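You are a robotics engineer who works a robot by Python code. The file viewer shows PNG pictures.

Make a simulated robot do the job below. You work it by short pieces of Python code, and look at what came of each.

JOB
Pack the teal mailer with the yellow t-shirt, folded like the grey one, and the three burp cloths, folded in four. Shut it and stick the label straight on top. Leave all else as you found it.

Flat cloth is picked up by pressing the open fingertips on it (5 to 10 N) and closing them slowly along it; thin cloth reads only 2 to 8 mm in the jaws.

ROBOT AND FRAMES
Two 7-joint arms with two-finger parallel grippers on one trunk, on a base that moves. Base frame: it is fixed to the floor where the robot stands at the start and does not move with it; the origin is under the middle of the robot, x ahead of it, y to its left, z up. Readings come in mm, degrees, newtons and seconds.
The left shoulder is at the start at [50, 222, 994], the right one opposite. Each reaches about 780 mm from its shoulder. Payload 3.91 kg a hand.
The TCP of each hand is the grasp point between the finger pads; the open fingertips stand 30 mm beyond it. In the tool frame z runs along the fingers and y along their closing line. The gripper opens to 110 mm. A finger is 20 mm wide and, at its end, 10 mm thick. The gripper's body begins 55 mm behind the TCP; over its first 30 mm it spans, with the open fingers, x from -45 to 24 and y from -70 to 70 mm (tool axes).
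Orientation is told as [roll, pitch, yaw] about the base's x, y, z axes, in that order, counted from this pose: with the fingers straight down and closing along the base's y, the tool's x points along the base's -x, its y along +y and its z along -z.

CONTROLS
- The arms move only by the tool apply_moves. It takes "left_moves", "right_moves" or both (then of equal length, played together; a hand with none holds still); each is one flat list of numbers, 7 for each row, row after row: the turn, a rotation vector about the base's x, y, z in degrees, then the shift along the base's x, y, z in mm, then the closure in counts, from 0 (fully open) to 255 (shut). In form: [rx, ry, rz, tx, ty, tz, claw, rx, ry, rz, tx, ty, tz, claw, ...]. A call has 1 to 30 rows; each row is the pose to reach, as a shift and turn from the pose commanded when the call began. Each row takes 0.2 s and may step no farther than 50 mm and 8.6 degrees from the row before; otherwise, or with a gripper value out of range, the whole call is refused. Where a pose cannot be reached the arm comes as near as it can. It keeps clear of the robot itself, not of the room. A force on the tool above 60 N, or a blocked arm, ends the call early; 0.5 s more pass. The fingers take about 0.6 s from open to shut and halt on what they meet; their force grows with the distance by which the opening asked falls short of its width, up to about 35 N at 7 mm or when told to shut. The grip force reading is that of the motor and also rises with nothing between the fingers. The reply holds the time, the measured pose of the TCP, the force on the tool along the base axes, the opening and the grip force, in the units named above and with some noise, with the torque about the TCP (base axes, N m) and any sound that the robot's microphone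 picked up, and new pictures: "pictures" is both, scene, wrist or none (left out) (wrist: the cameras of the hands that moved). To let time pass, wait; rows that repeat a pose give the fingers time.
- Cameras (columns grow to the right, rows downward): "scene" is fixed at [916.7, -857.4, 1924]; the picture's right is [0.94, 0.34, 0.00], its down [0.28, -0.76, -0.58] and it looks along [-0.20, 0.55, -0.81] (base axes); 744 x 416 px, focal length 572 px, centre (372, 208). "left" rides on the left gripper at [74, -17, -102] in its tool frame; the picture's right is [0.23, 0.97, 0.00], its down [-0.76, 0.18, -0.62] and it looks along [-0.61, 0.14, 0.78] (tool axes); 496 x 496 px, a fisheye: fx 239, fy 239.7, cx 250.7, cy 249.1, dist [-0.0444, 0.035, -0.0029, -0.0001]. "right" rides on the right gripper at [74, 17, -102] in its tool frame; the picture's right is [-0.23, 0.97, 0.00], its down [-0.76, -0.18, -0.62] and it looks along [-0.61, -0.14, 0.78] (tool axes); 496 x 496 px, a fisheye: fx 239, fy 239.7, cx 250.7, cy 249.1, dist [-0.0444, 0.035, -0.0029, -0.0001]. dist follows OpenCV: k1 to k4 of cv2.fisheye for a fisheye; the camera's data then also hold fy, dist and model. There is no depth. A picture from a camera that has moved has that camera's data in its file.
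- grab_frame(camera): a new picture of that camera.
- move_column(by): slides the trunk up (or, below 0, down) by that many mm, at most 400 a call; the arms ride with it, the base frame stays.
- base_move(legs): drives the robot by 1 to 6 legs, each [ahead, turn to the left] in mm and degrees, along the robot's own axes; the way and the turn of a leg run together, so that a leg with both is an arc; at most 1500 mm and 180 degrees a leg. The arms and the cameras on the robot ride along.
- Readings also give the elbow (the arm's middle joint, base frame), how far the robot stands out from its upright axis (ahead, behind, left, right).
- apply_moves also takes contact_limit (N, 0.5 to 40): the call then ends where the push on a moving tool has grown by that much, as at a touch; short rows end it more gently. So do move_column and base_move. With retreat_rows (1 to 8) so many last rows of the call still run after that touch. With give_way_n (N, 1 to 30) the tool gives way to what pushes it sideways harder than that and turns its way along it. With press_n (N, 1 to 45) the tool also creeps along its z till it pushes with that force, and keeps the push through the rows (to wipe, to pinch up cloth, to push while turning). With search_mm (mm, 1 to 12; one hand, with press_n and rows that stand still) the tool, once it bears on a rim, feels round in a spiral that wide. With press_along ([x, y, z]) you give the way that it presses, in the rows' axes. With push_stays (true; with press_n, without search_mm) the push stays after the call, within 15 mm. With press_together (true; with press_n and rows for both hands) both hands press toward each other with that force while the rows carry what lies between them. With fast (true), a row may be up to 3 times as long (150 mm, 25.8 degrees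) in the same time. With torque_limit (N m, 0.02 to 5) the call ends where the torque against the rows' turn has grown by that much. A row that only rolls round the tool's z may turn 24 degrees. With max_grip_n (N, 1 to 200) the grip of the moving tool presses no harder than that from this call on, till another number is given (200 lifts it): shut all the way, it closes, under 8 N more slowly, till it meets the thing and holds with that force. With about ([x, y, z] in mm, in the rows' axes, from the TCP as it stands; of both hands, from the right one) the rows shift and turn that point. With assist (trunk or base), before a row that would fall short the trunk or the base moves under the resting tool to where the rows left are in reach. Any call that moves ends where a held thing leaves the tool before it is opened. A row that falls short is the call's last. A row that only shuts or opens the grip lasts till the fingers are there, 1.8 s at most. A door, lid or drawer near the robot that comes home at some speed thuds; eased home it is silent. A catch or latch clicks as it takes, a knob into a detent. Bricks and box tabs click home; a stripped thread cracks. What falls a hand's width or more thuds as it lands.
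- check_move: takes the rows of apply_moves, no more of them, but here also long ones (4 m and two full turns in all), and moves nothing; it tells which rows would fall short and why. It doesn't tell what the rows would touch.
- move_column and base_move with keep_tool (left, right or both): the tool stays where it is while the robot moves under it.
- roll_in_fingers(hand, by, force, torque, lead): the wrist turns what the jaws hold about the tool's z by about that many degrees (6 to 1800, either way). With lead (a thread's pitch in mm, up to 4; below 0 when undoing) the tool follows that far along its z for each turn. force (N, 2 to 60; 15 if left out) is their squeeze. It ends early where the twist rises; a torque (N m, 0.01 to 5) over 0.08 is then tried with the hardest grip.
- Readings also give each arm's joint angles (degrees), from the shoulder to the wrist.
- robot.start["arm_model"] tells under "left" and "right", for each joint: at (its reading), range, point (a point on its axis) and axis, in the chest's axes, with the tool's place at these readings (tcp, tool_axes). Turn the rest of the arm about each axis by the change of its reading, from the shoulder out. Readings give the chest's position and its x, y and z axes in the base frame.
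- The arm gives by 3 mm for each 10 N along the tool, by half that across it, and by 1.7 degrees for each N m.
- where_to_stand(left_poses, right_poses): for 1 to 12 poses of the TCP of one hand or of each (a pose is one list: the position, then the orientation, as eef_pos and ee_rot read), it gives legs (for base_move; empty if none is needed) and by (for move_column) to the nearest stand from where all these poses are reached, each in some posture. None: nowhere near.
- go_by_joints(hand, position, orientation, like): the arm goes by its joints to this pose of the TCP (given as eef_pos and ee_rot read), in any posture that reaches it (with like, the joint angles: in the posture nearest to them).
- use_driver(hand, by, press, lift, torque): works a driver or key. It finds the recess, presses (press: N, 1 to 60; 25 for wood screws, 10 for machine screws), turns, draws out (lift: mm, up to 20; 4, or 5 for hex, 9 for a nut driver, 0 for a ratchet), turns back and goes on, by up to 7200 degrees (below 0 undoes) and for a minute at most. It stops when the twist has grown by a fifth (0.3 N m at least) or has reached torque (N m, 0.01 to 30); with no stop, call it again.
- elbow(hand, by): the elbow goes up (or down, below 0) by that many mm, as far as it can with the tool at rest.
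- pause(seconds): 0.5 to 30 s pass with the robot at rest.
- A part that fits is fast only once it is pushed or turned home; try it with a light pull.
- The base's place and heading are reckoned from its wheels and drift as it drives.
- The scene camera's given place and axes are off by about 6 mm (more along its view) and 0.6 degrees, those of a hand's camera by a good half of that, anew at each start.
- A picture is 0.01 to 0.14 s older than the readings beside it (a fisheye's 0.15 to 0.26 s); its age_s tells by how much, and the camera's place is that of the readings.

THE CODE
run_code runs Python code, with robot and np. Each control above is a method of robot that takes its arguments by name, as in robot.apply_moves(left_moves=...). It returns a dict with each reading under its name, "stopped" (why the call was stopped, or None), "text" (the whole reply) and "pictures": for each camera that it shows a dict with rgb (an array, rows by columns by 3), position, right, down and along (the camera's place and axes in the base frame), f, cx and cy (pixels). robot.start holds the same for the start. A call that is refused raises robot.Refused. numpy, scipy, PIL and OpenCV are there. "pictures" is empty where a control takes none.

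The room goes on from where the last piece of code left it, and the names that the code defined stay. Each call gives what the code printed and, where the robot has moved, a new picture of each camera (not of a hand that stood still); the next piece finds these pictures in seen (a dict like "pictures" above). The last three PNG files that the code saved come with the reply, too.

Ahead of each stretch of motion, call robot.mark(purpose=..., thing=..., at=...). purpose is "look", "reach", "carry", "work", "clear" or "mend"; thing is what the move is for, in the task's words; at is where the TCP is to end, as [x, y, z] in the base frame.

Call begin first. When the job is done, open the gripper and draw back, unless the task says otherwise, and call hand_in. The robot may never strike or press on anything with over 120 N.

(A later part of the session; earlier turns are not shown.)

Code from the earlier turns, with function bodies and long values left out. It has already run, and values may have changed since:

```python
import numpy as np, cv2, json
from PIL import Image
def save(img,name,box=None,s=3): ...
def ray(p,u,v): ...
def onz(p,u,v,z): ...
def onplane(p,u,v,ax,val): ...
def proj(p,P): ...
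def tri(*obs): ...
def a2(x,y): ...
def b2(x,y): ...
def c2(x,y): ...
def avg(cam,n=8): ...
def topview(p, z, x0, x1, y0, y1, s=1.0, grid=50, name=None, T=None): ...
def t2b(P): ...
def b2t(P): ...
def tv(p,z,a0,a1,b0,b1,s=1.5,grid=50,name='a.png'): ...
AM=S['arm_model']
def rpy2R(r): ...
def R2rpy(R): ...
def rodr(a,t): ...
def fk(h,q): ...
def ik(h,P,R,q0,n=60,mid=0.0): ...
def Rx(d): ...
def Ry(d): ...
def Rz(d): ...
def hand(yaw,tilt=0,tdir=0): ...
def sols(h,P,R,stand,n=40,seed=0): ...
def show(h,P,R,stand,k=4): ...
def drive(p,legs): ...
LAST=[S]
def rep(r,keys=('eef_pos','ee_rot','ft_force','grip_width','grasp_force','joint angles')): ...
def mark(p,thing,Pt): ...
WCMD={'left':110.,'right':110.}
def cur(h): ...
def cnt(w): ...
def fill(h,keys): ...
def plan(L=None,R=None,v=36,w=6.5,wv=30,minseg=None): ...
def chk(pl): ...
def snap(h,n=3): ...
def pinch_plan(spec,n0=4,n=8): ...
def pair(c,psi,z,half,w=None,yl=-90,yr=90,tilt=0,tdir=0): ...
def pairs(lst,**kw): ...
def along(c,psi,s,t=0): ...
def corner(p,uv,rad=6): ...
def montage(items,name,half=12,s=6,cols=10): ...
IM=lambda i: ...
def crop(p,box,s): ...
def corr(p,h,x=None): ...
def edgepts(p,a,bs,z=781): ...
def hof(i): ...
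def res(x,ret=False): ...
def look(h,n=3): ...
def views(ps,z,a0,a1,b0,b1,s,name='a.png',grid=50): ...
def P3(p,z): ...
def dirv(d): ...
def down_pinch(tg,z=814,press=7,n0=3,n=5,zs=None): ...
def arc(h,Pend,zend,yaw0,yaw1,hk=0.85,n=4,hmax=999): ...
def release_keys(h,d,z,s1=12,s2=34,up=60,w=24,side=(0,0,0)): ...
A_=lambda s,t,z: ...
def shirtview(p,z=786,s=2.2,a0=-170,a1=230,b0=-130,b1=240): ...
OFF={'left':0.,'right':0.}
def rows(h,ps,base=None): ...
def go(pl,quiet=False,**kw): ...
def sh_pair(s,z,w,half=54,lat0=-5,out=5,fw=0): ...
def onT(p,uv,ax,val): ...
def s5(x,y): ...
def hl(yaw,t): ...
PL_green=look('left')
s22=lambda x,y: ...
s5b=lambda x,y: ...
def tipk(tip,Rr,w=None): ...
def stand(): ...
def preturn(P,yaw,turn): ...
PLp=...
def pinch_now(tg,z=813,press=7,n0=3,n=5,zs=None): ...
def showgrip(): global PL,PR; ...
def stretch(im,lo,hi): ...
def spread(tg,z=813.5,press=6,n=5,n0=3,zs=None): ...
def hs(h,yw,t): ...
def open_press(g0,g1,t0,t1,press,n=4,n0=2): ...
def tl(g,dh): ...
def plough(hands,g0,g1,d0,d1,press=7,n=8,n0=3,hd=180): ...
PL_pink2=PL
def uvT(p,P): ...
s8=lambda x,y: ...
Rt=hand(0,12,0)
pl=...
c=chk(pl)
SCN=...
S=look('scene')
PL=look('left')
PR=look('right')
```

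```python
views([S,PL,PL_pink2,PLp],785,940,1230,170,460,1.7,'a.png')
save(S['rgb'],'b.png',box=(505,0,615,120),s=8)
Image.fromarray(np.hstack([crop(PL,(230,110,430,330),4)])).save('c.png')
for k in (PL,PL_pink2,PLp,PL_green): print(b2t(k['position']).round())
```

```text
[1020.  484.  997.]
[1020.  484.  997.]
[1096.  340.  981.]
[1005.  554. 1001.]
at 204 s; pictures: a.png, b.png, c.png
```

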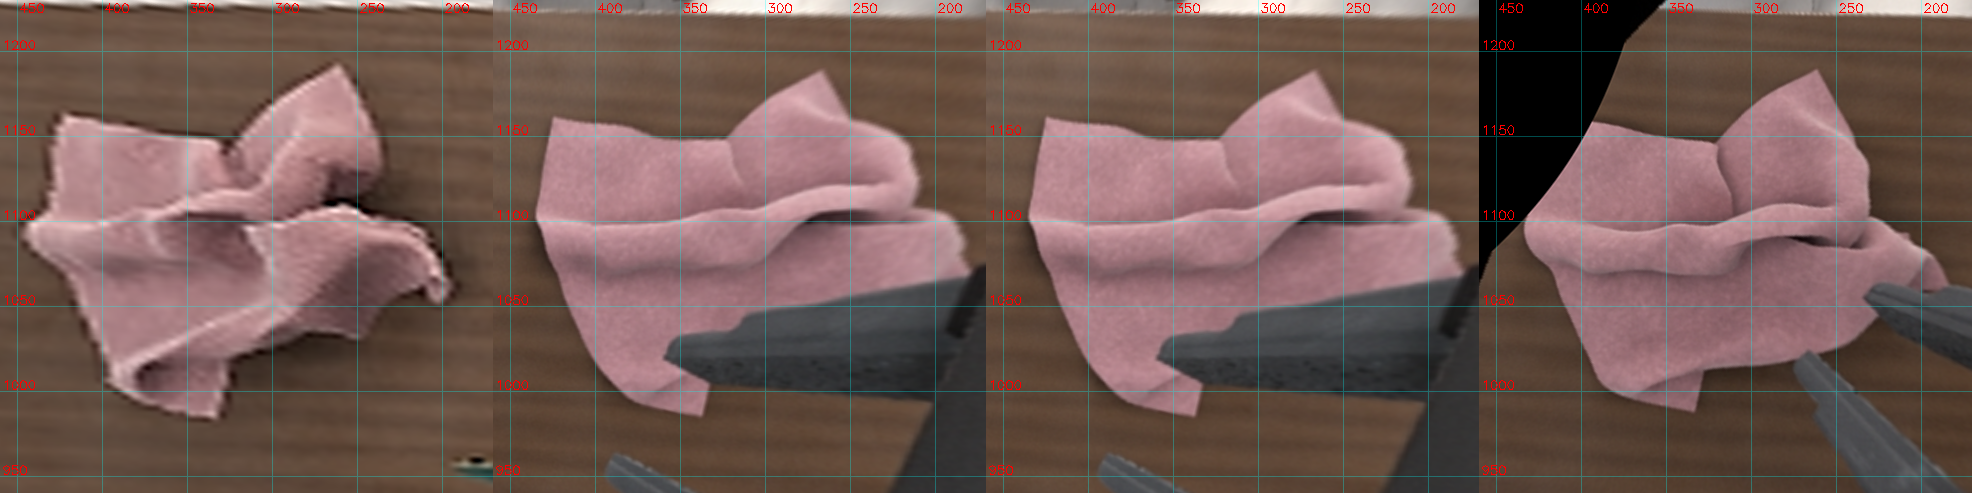

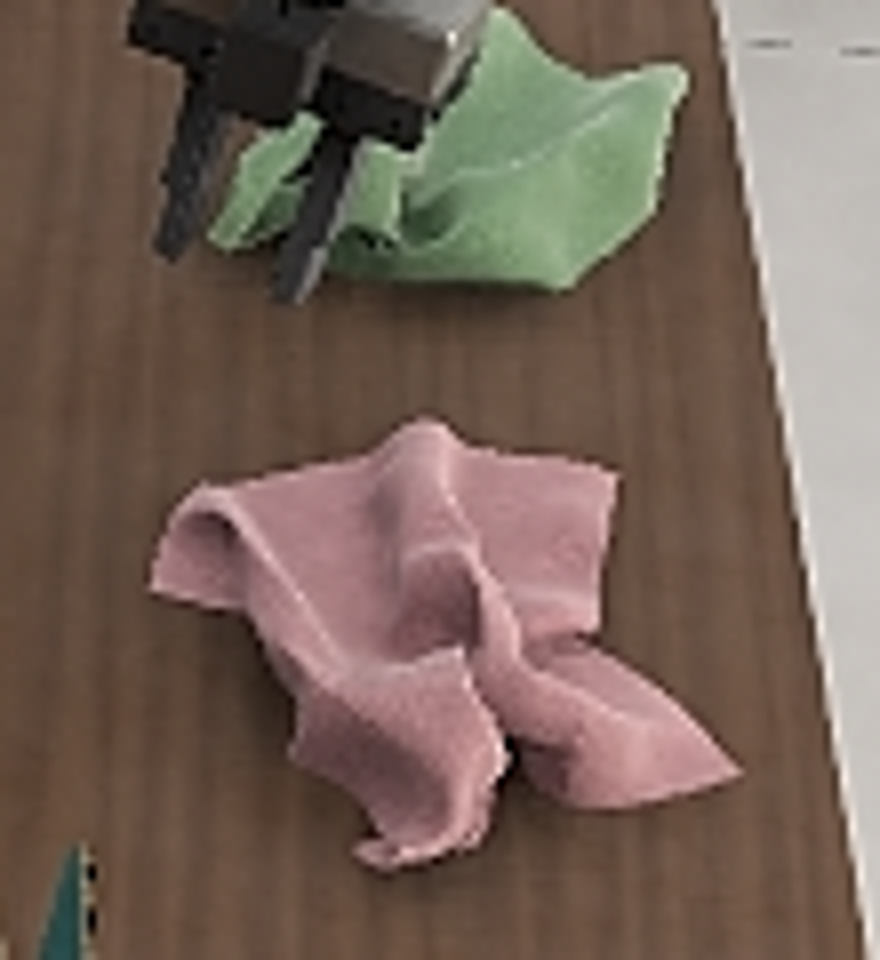

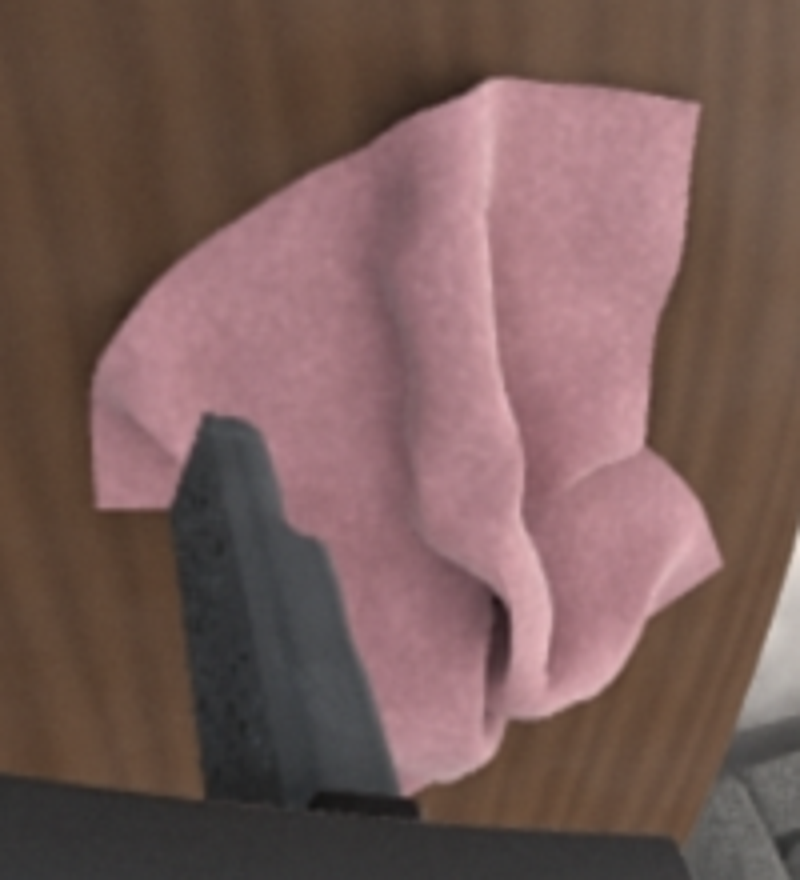

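```python
print(LAST[0]['text'])
print({h:np.round(AM[h]['point'][0]) for h in AM}, np.array(AM['left']['range']))
```

```text
t: 204.5
left_eef_pos: [887.7, 616.1, 900.8]
left_ee_rot: [-0.9, -0.2, -104.9]
left_ft_force: [-0.7, 2.3, 1.0]
left_wrist_torque: [-0.67, -0.39, -0.32]
left_grip_width: 35.8
left_grasp_force: 0.0
left_joint angles: [77.5, 46.5, -77.3, 82.5, 81.5, -93.2, -68.4]
left_elbow: [648.0, 771.0, 1082.0]
right_eef_pos: [817.1, -168.2, 964.7]
right_ee_rot: [0.0, -5.0, 12.1]
right_ft_force: [-0.9, -1.3, 0.1]
right_wrist_torque: [0.21, -0.15, -0.05]
right_grip_width: 38.6
right_grasp_force: 0.0
right_joint angles: [96.5, 72.6, -93.1, 74.0, 92.0, -88.6, -12.3]
right_elbow: [514.0, -150.0, 1136.0]
right joints allow a turn about the tool's z of: [180.0, -160.0]
trunk travel left (down, up): [-367.0, 116.0]
robot x, y, heading: [368.7, 355.3, -1.5]
stands out: [570.0, 290.0, 490.0, 570.0]
chest position: [370.8, 354.4, 1124.9]
chest axes: [[0.9996, -0.0286, 0.0], [0.0286, 0.9996, 0.0], [0.0, 0.0, 1.0]]
stops so far: 1
{'left': array([ 50., 158.,   0.]), 'right': array([  50., -158.,    0.])} [[ -66.  170.]
 [ -23.  147.]
 [-147.  147.]
 [   2.  144.]
 [-164.  164.]
 [-115.  115.]
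 [-172.  172.]]
at 204 s; pictures: none, as the robot has not moved
```

```python
pl=plan(L=[((1015,400,900),hand(-113),44),((1045,378,893),hand(-106),58),((1072,356,872),hand(-99),70),((1082,346,838),hand(-96),72),((1082,346,815),hand(-96),72)],
        R=[((760,-270,982),hand(0,3,0),40),((765,-130,985),hand(8),40),((815,30,955),hand(38),42),((870,105,928),hand(66),42),((890,125,918),hand(75),42)],v=42,w=7.5)
c=chk(pl)
st=(436.6,267.5,-13.94,1125)
show('left',(870,300,813),hand(-105),st)
show('right',(940,240,813),hand(90),st)
show('left',(925,385,813),hand(-90),st)
for a,z in((930,1050),(790,900),(880,815)):
    show('left',(a,375,z),hand(-90),st,1);show('right',(a,165,z),hand(90),st,1)
```

```text
check 16 rows: every row is in reach
left [870 300 813] 20
    40 [  81.   37. -102.  104.   78.  -75.  -22.] [ 816.  572. 1082.]
    39 [  86.   36. -108.  104.   81.  -71.  -21.] [ 820.  567. 1099.]
    37 [ 77.  38. -97. 104.  76. -78. -23.] [ 812.  575. 1068.]
    37 [ 77.  38. -97. 104.  76. -78. -23.] [ 812.  575. 1067.]
right [940 240 813] 20
    10 [ 74. -13. -88.  43.  75. -82. -47.] [ 719.   60. 1047.]
    10 [ 76. -13. -92.  43.  80. -81. -47.] [ 721.   59. 1054.]
    9 [ 78. -14. -99.  43.  87. -78. -46.] [ 723.   60. 1065.]
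    9 [ 70. -14. -79.  43.  65. -86. -48.] [ 714.   63. 1030.]
left [925 385 813] 18
    43 [  83.   48. -104.   98.   83.  -72.  -25.] [ 793.  624. 1096.]
    40 [ 79.  49. -98.  98.  80. -75. -25.] [ 789.  627. 1081.]
    37 [  88.   48. -110.   98.   85.  -69.  -24.] [ 796.  620. 1109.]
    36 [ 73.  49. -90.  98.  77. -79. -26.] [ 784.  629. 1063.]
left [ 930  375 1050] 19
    27 [ 124.   45. -115.   97.  113.  -88.  -30.] [ 771.  616. 1244.]
right [ 930  165 1050] 20
    24 [ 113.    1. -105.   60.  117.  -89.  -48.] [ 704.  -14. 1234.]
left [790 375 900] 9
    11 [ 77.  57. -84. 133.  82. -91.  -1.] [ 764.  662. 1088.]
right [790 165 900] 16
    37 [  99.   17. -107.  107.   95.  -74.  -16.] [ 694.  -96. 1167.]
left [880 375 815] 18
    35 [ 73.  51. -92. 109.  75. -79. -17.] [ 778.  638. 1066.]
right [880 165 815] 18
    32 [ 79.   9. -97.  78.  81. -79. -34.] [ 707.  -58. 1064.]
at 204 s; pictures: scene
```

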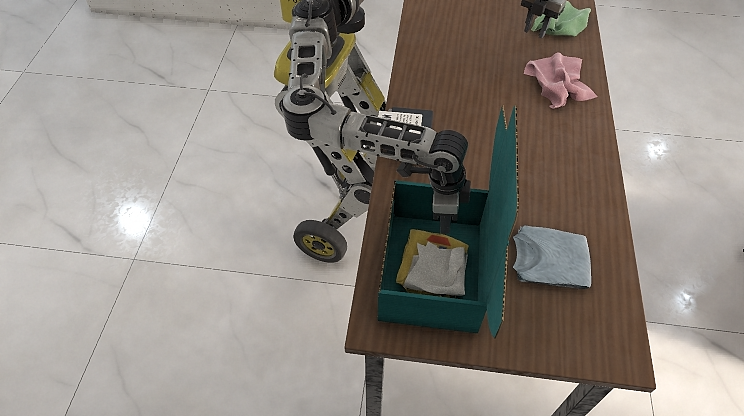

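```python
mark('reach','pink burp cloth',(1082,346,815))
r=go(pl)
if not r['stopped'] and np.linalg.norm(cur('left')[0]-[1082,346,815])<6:
    mark('work','pink burp cloth',(845,295,813))
    P,Rr,w=cur('left');P=P+[0,0,-2]
    ps=[(P,Rr,w)]*3+plan(L=[((845,295,P[2]),hand(-106),w)],v=30)['left']
    r=go({'left':ps},press_n=6)
S=look('scene');PL=look('left');PR=look('right')
views([S,PL,PR],785,720,1060,110,450,1.8,'a.png')
```

```text
t 208.0 stopped None base [368.7, 355.3, -1.5] chest [370.8, 354.5, 1124.0]
   left T [1081.9  346.9  815.2] F [0.3 2.9 0.9] w 70.8 g 0.0 q [ 74.  20. -78.  38.  75. -82. -64.] el [ 829.  481. 1049.]
   right T [891.2 125.7 918. ] F [-2.6 -0.1  1.3] w 41.7 g 0.0 q [ 91.  15. -94.  82.  92. -86. -22.] el [ 702.  -90. 1126.]
   > left joints allow a turn about the tool's z of: [100.0, -240.0] | right joints allow a turn about the tool's z of: [190.0, -150.0] | stops so far: 1
t 211.2 stopped None base [368.7, 355.3, -1.5] chest [370.5, 354.3, 1124.0]
   left T [845.8 294.9 812.2] F [1.4 3.1 6.4] w 70.8 g 0.5 q [ 62.  38. -80. 110.  66. -90. -22.] el [ 794.  580. 1010.]
   right T [890.8 125.2 918.3] F [-2.1  0.4  1. ] w 41.7 g 0.0 q [ 91.  16. -94.  82.  91. -86. -22.] el [ 702.  -91. 1126.]
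   > left joints allow a turn about the tool's z of: [150.0, -210.0] | stops so far: 1
at 211 s; pictures: scene, right, left, a.png
```

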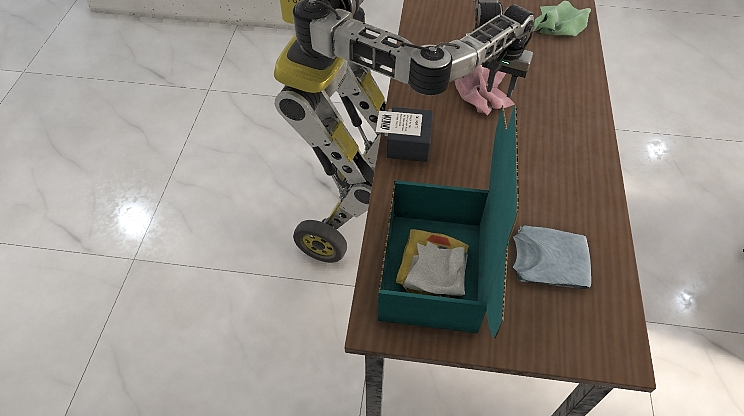

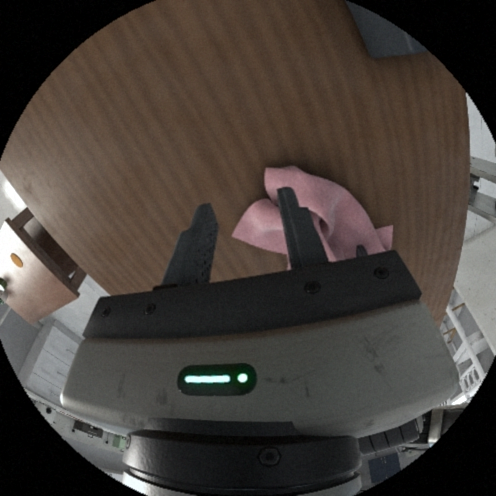

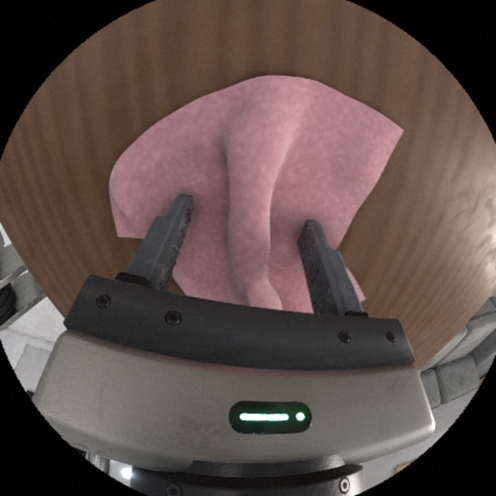

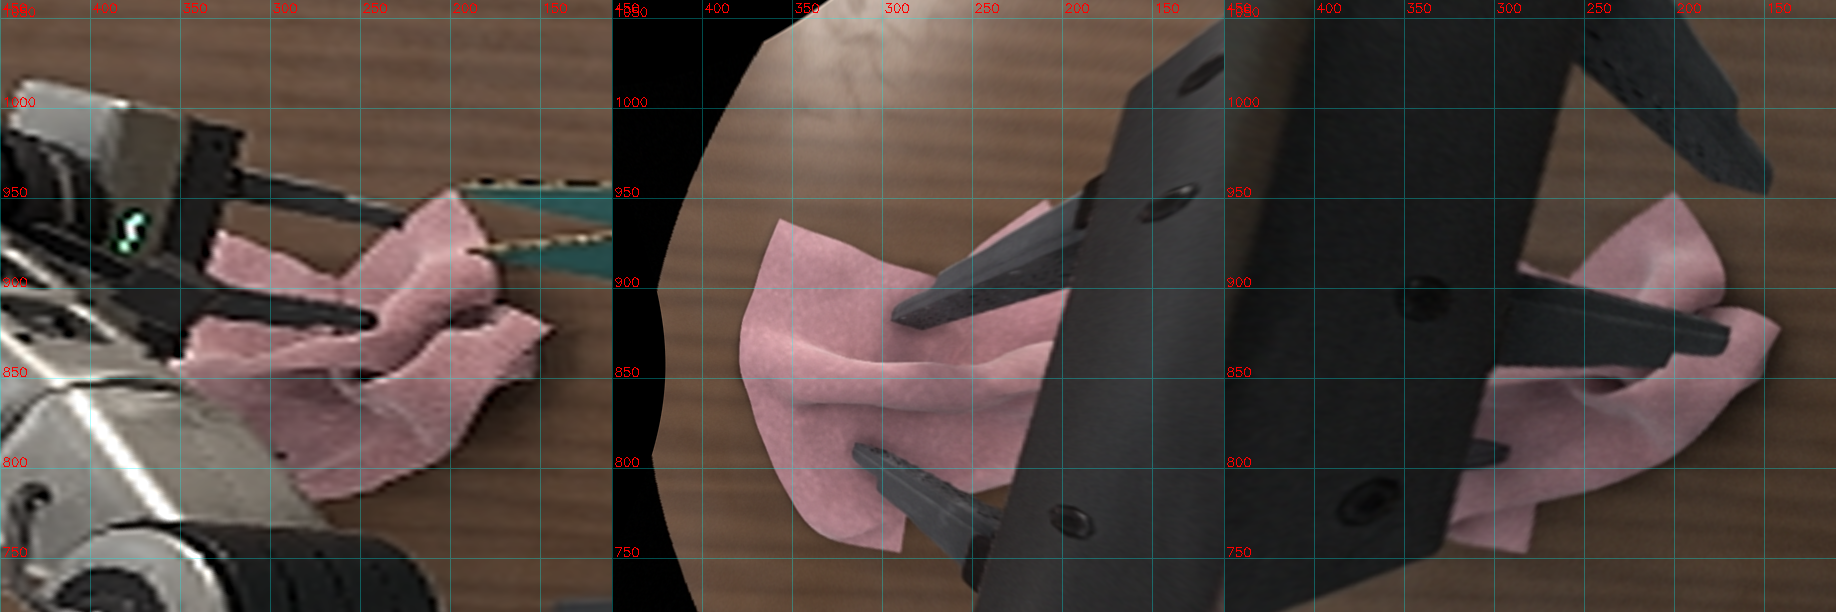

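```python
Image.fromarray(np.hstack([tv(PL,782,850,970,270,390,5,20,None),tv(PR,782,850,970,140,280,5,20,None),tv(S,782,850,970,140,280,5,20,None)])).save('a.png')
Image.fromarray(crop(PR,(220,150,400,280),7)).save('b.png')
PLk1,PRk1,Sk1=PL,PR,S
```

```text
at 211 s; pictures: a.png, b.png
```

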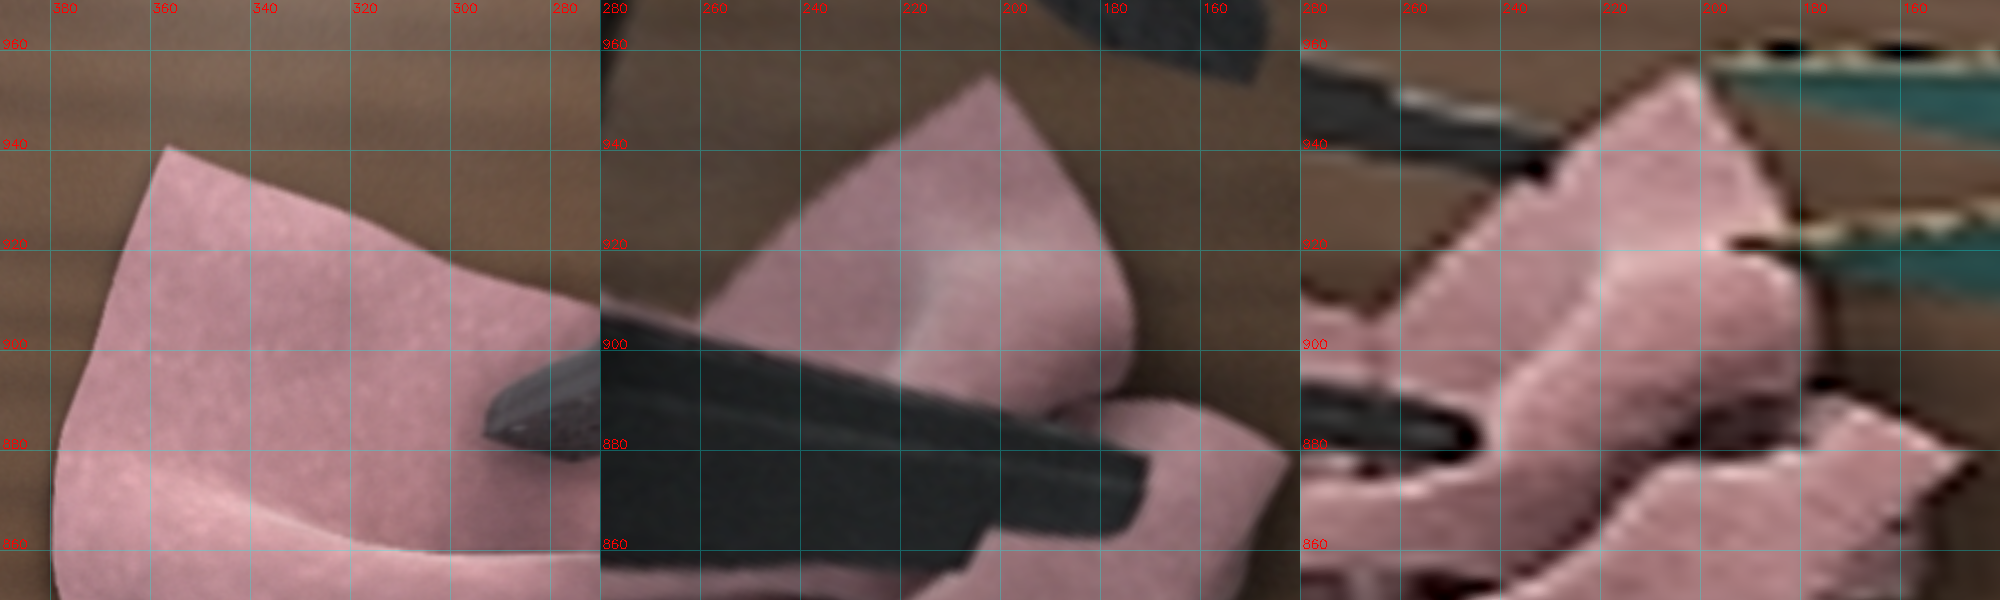

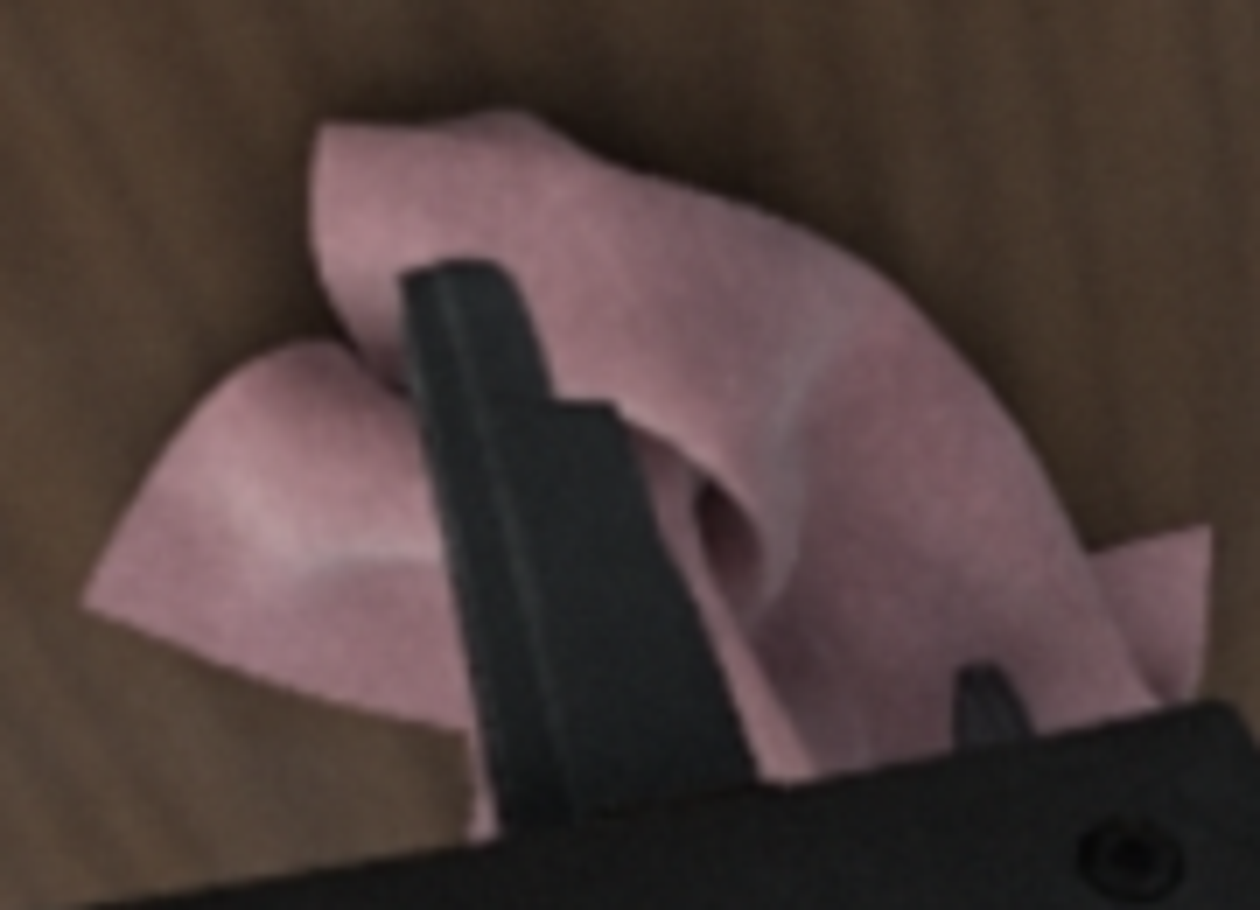

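```python
cR=np.array([955,202.]);psR=35.5;cL=np.array([940.5,356.5]);psL=-21.5
pR=along(cR,psR,-16,24); pL=along(cL,psL,-30,-24); print(pR,pL)
RR=hs('right',psR,tl(14,1)); tipoff=-30*RR[:,2]*[1,1,0]
pRc=P3(pR,0)+tipoff
pl=plan(L=[((847,298,850),hand(-106),72),((862,335,878),hand(-108),62),((885,380,878),hand(-111),44),((888,384,876),hand(-111.5),42),((888,384,876),)],
        R=[((897,135,912),hand(86),36),((912,168,895),hand(104),24),((925,203,862),hand(121),15),(pRc+[0,0,829],RR,14),(pRc+[0,0,814],RR,14)],v=32,w=7.5,minseg=[1,1,1,1,1.2])
c=chk(pl)
if c.get('every row is in reach') is not None:
    mark('reach','pink burp cloth',pRc+[0,0,814])
    r=go(pl)
    PL=look('left');PR=look('right')
    Image.fromarray(np.hstack([tv(PL,782,850,970,270,390,5,20,None),tv(PR,782,850,970,140,280,5,20,None)])).save('a.png')
```

```text
[928.03728077 212.24752515] [903.79144352 345.16501517]
check 10 rows: every row is in reach
t 213.7 stopped None base [368.7, 355.3, -1.5] chest [370.7, 354.4, 1125.7]
   left T [886.8 383.8 876.1] F [-0.1  2.5  0.3] w 43.7 g 0.1 q [ 67.  53. -74. 111.  77. -94. -42.] el [ 771.  646. 1056.]
   right T [929.3 212.8 813.5] F [-4.  -1.3  2.4] w 15.1 g 0.1 q [ 79.  -9. -99.  50.  87. -80. -80.] el [ 725.   32. 1067.]
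   > left joints allow a turn about the tool's z of: [130.0, -220.0] | right joints allow a turn about the tool's z of: [250.0, -90.0] | stops so far: 1
at 214 s; pictures: scene, right, left, a.png
```

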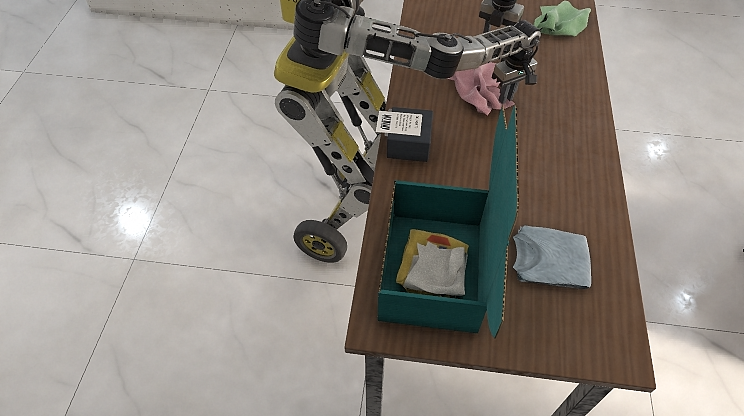

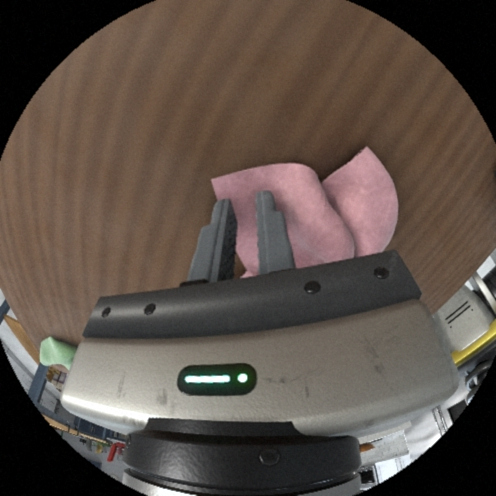

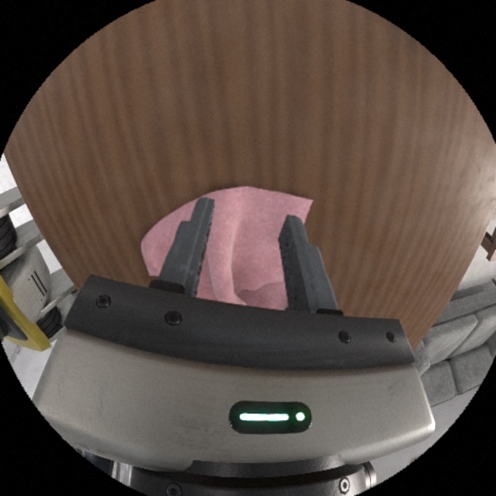

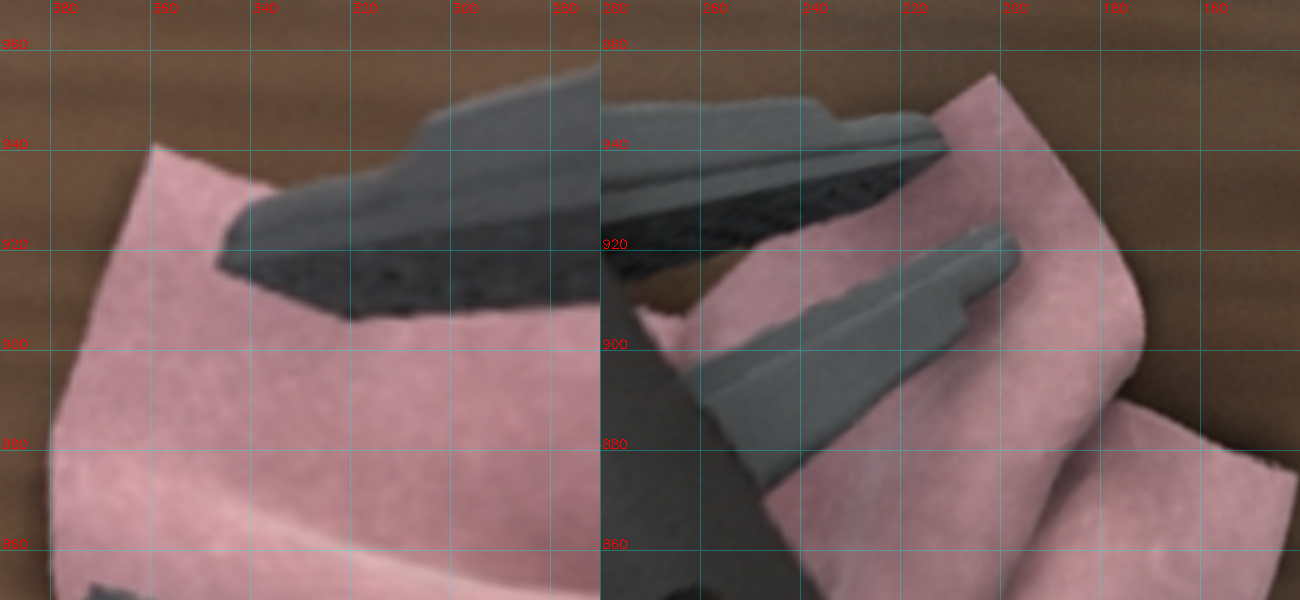

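```python
def open_pinch(h,psi,g0=14,g1=42,d0=1,d1=1.8,press=7.5):
    P=cur(h)[0]+[0,0,-1.5];u=dirv(psi+180)
    t0=tl(g0,d0);ps=[(P,hs(h,psi,t0),g0)]*3
    def pose(g,d,sh,dz=0): 
        t=tl(g,d);return (P+u*(sh+30*(np.sin(np.radians(t0))-np.sin(np.radians(t))))+[0,0,dz],hs(h,psi,t),g)
    for i in range(1,5):
        f=i/4;g=g0+(g1-g0)*f;ps.append(pose(g,d0+(d1-d0)*f,(g-g0)/2,(d1-d0)*f/2))
    s=(g1-g0)/2
    ps+=[pose(g1,d1/2,s,0),pose(g1,0,s,-0.5),pose(g1,0,s,-0.5)]
    for i in range(1,6): ps.append(pose(g1*(1-i/5),0,s+(g1-3)/2*i/5,-0.5))
    ps+=[ps[-1]]*2
    return go({h:ps},press_n=press)
mark('reach','pink burp cloth',P3(along(cR,psR,-50,24),812))
r=open_pinch('right',psR)
showgrip()
Image.fromarray(np.hstack([tv(PL,782,850,970,270,390,5,20,None),tv(PR,782,850,970,140,280,5,20,None)])).save('b.png')
```

```text
t 217.2 stopped None base [368.7, 355.3, -1.5] chest [370.5, 354.4, 1125.7]
   left T [886.6 383.8 876.2] F [0.2 1.7 1.3] w 43.7 g 0.1 q [ 67.  53. -74. 111.  77. -94. -42.] el [ 771.  646. 1056.]
   right T [901.6 193.7 812.6] F [-0.7  0.7  6.8] w 0.0 g 11.9 q [ 79.   1. -99.  67.  84. -77. -72.] el [ 719.  -20. 1068.]
   > right joints allow a turn about the tool's z of: [250.0, -100.0] | stops so far: 1
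at 217 s; pictures: scene, right, a.png, b.png
```

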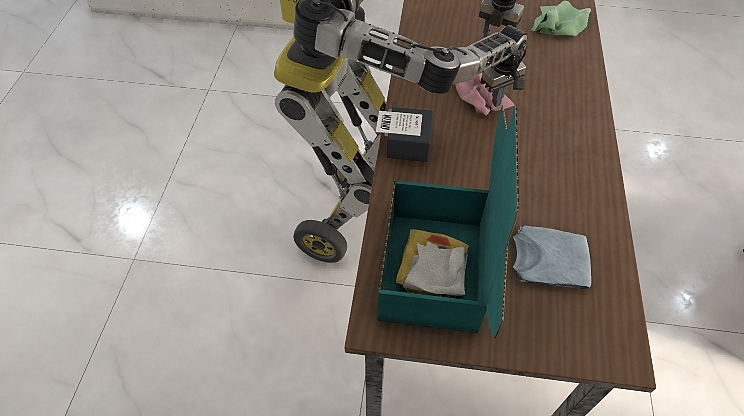

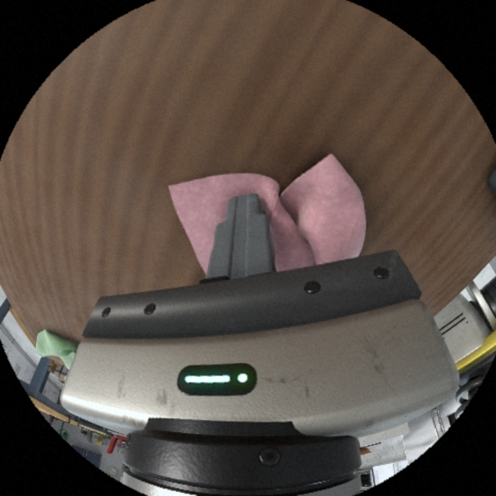

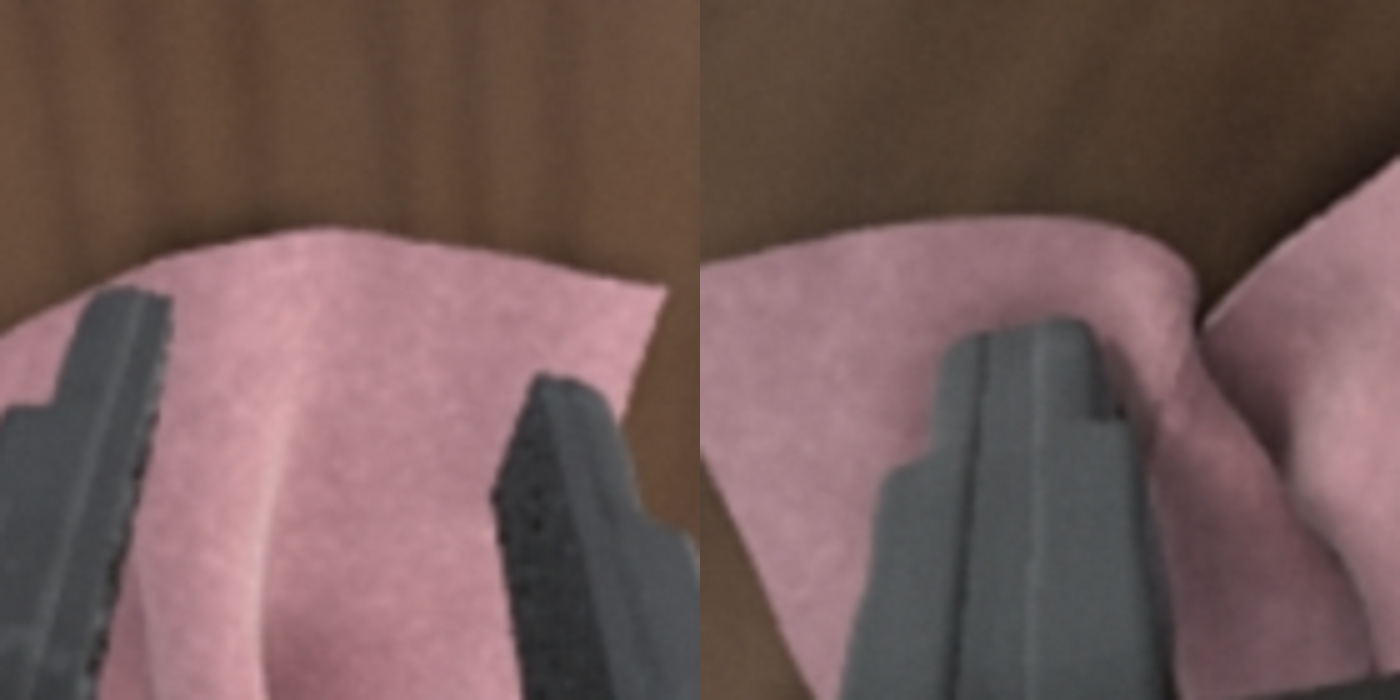

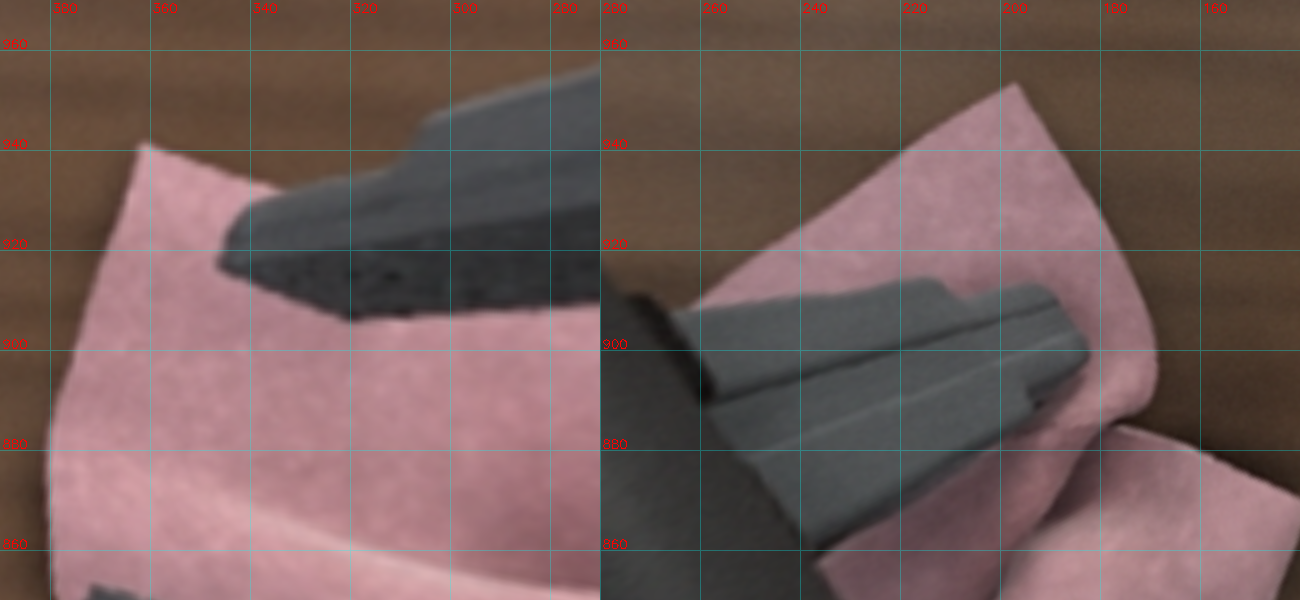

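```python
cR=np.array([953.3,197.]);psR=34.7
pR=along(cR,psR,-15,24)
RR=hs('right',psR,tl(14,1.3)); pRc=P3(pR,0)-30*RR[:,2]*[1,1,0]
P0=cur('right')[0]
mark('mend','pink burp cloth',pRc+[0,0,814])
pl=plan(R=[(P0+[1,1,9],None,4),((P0+pRc+[0,0,812])/2+[0,0,12],RR,12),(pRc+[0,0,820],RR,14),(pRc+[0,0,814],RR,14)],v=22,minseg=[0.6,0.8,0.8,0.8])
r=go(pl)
PR=look('right');S=look('scene')
Image.fromarray(np.hstack([tv(PR,782,840,970,130,280,5,20,None),tv(S,782,840,970,130,280,5,20,None)])).save('a.png')
Image.fromarray(crop(PR,(190,130,410,290),6)).save('b.png')
```

```text
t 218.5 stopped None base [368.7, 355.3, -1.5] chest [370.7, 354.4, 1125.7]
   left T [886.8 383.6 876.2] F [-0.2  1.9  1.1] w 43.7 g 0.0 q [ 67.  53. -74. 111.  77. -94. -42.] el [ 771.  646. 1056.]
   right T [927.7 208.5 815.3] F [-3.1 -0.7  1.7] w 12.9 g 0.0 q [ 79.  -8. -98.  50.  86. -82. -80.] el [ 725.   29. 1066.]
   > right joints allow a turn about the tool's z of: [250.0, -90.0] | stops so far: 1
at 218 s; pictures: scene, right, a.png, b.png
```

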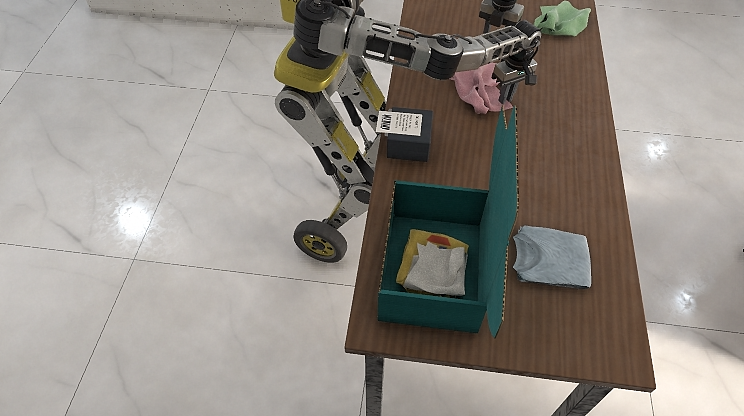

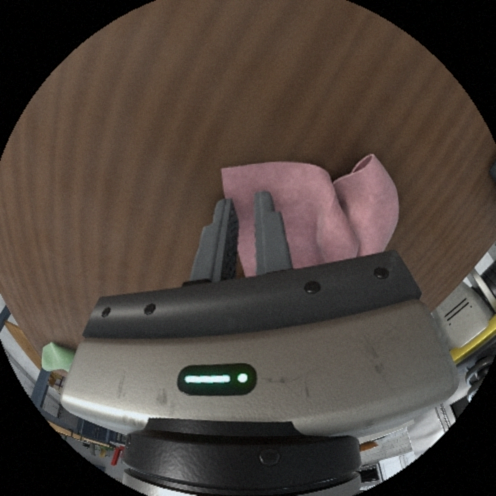

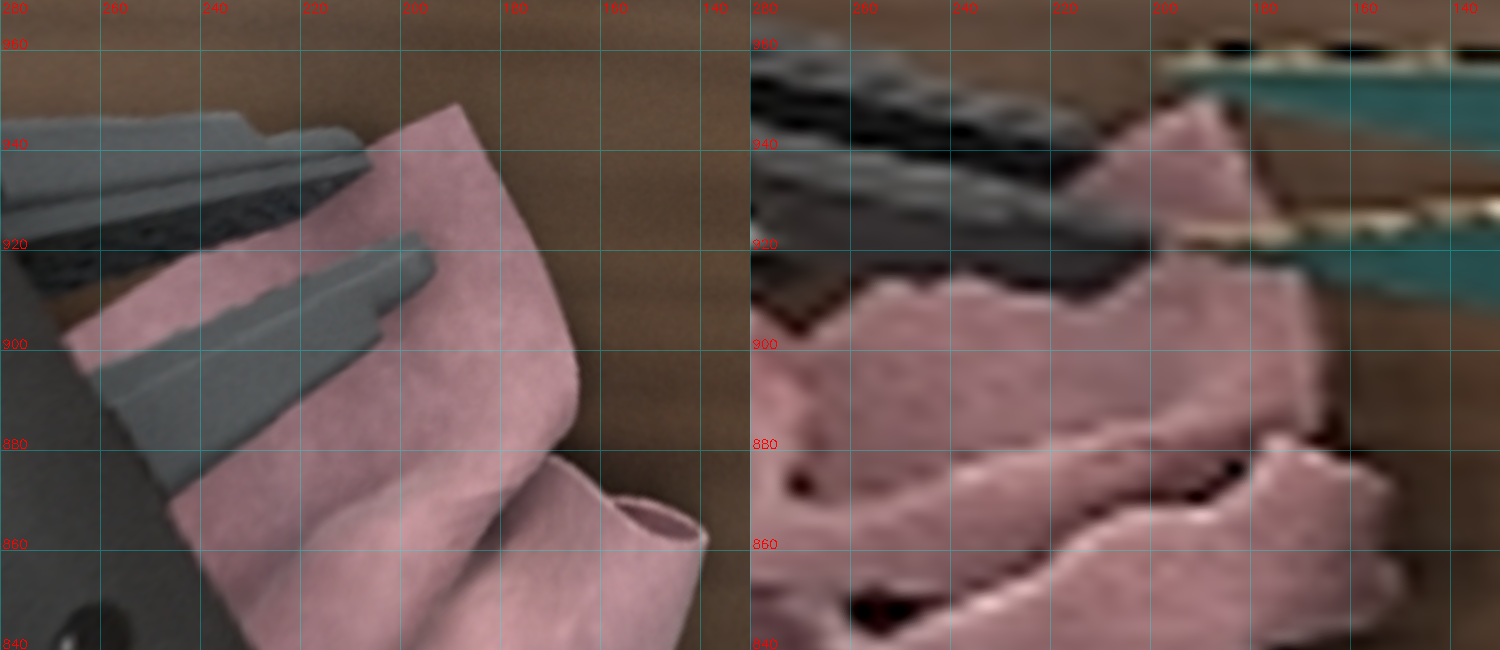

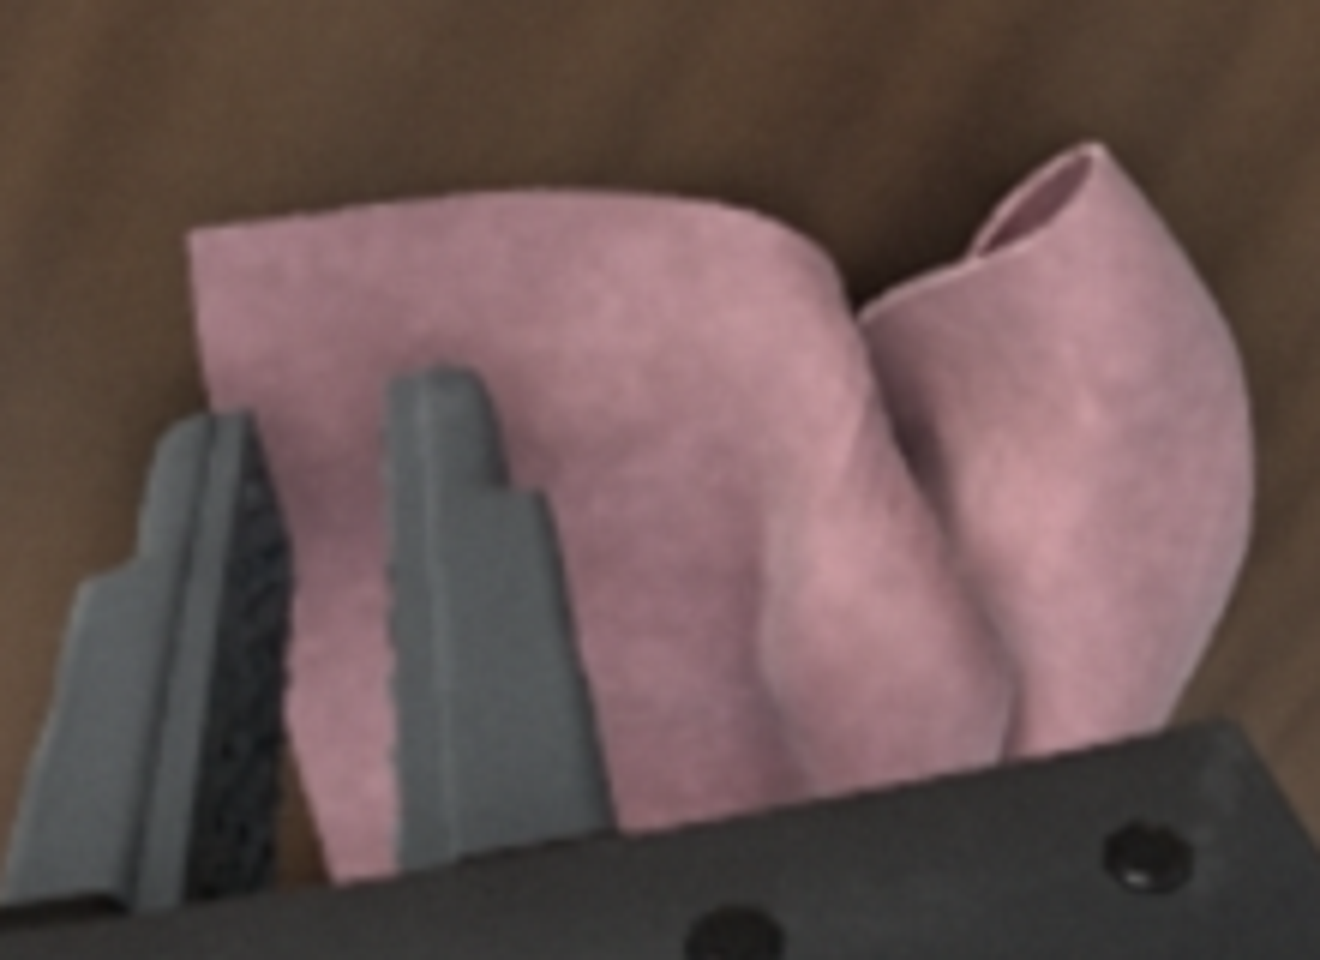

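```python
def opose(h,psi,O,g,d):
    """O: inner bottom edge of the outer finger; d: how much higher the inner finger stands"""
    t=tl(g,d);Rr=hs(h,psi,t);u=dirv(psi+180)
    v=u*np.cos(np.radians(t))+np.array([0,0,np.sin(np.radians(t))])
    return (np.array(O,float)+v*g/2-30*Rr[:,2],Rr,g)
cR=np.array([949,188.5]);psR=27
O=P3(along(cR,psR,-9.5,24),0)
mark('mend','pink burp cloth',P3(along(cR,psR,-32,24),813))
r=go(plan(R=[opose('right',psR+3,O+[0,0,788],32,4),opose('right',psR,O+[0,0,786],49,6),opose('right',psR,O+[0,0,783],49,6)],v=20,wv=18,minseg=[1,1,0.6]),quiet=True)
Oz=O+[0,0,781.5]
ps=[opose('right',psR,Oz,g,d) for g,d in[(49,6),(49,6),(49,6),(49,4),(45.5,2.4),(42,1.5),(38.5,0.9),(35,0.7),(35,0.7)]]
r=go({'right':ps},press_n=9)
PR=look('right')
Image.fromarray(crop(PR,(170,130,390,290),6)).save('b.png')
```

```text
t 221.7 stopped None base [368.7, 355.3, -1.5] chest [370.1, 354.3, 1125.7]
   left T [886.4 383.7 876.3] F [-0.5  2.   1.1] w 43.7 g 0.0 q [ 67.  53. -74. 111.  77. -94. -42.] el [ 771.  646. 1056.]
   right T [913.4 197.5 812.1] F [-4.9 -1.8  8. ] w 33.9 g 0.6 q [ 78.  -2. -97.  61.  84. -80. -67.] el [ 721.   -3. 1063.]
   > right joints allow a turn about the tool's z of: [240.0, -100.0] | stops so far: 1
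at 222 s; pictures: scene, right, b.png
```

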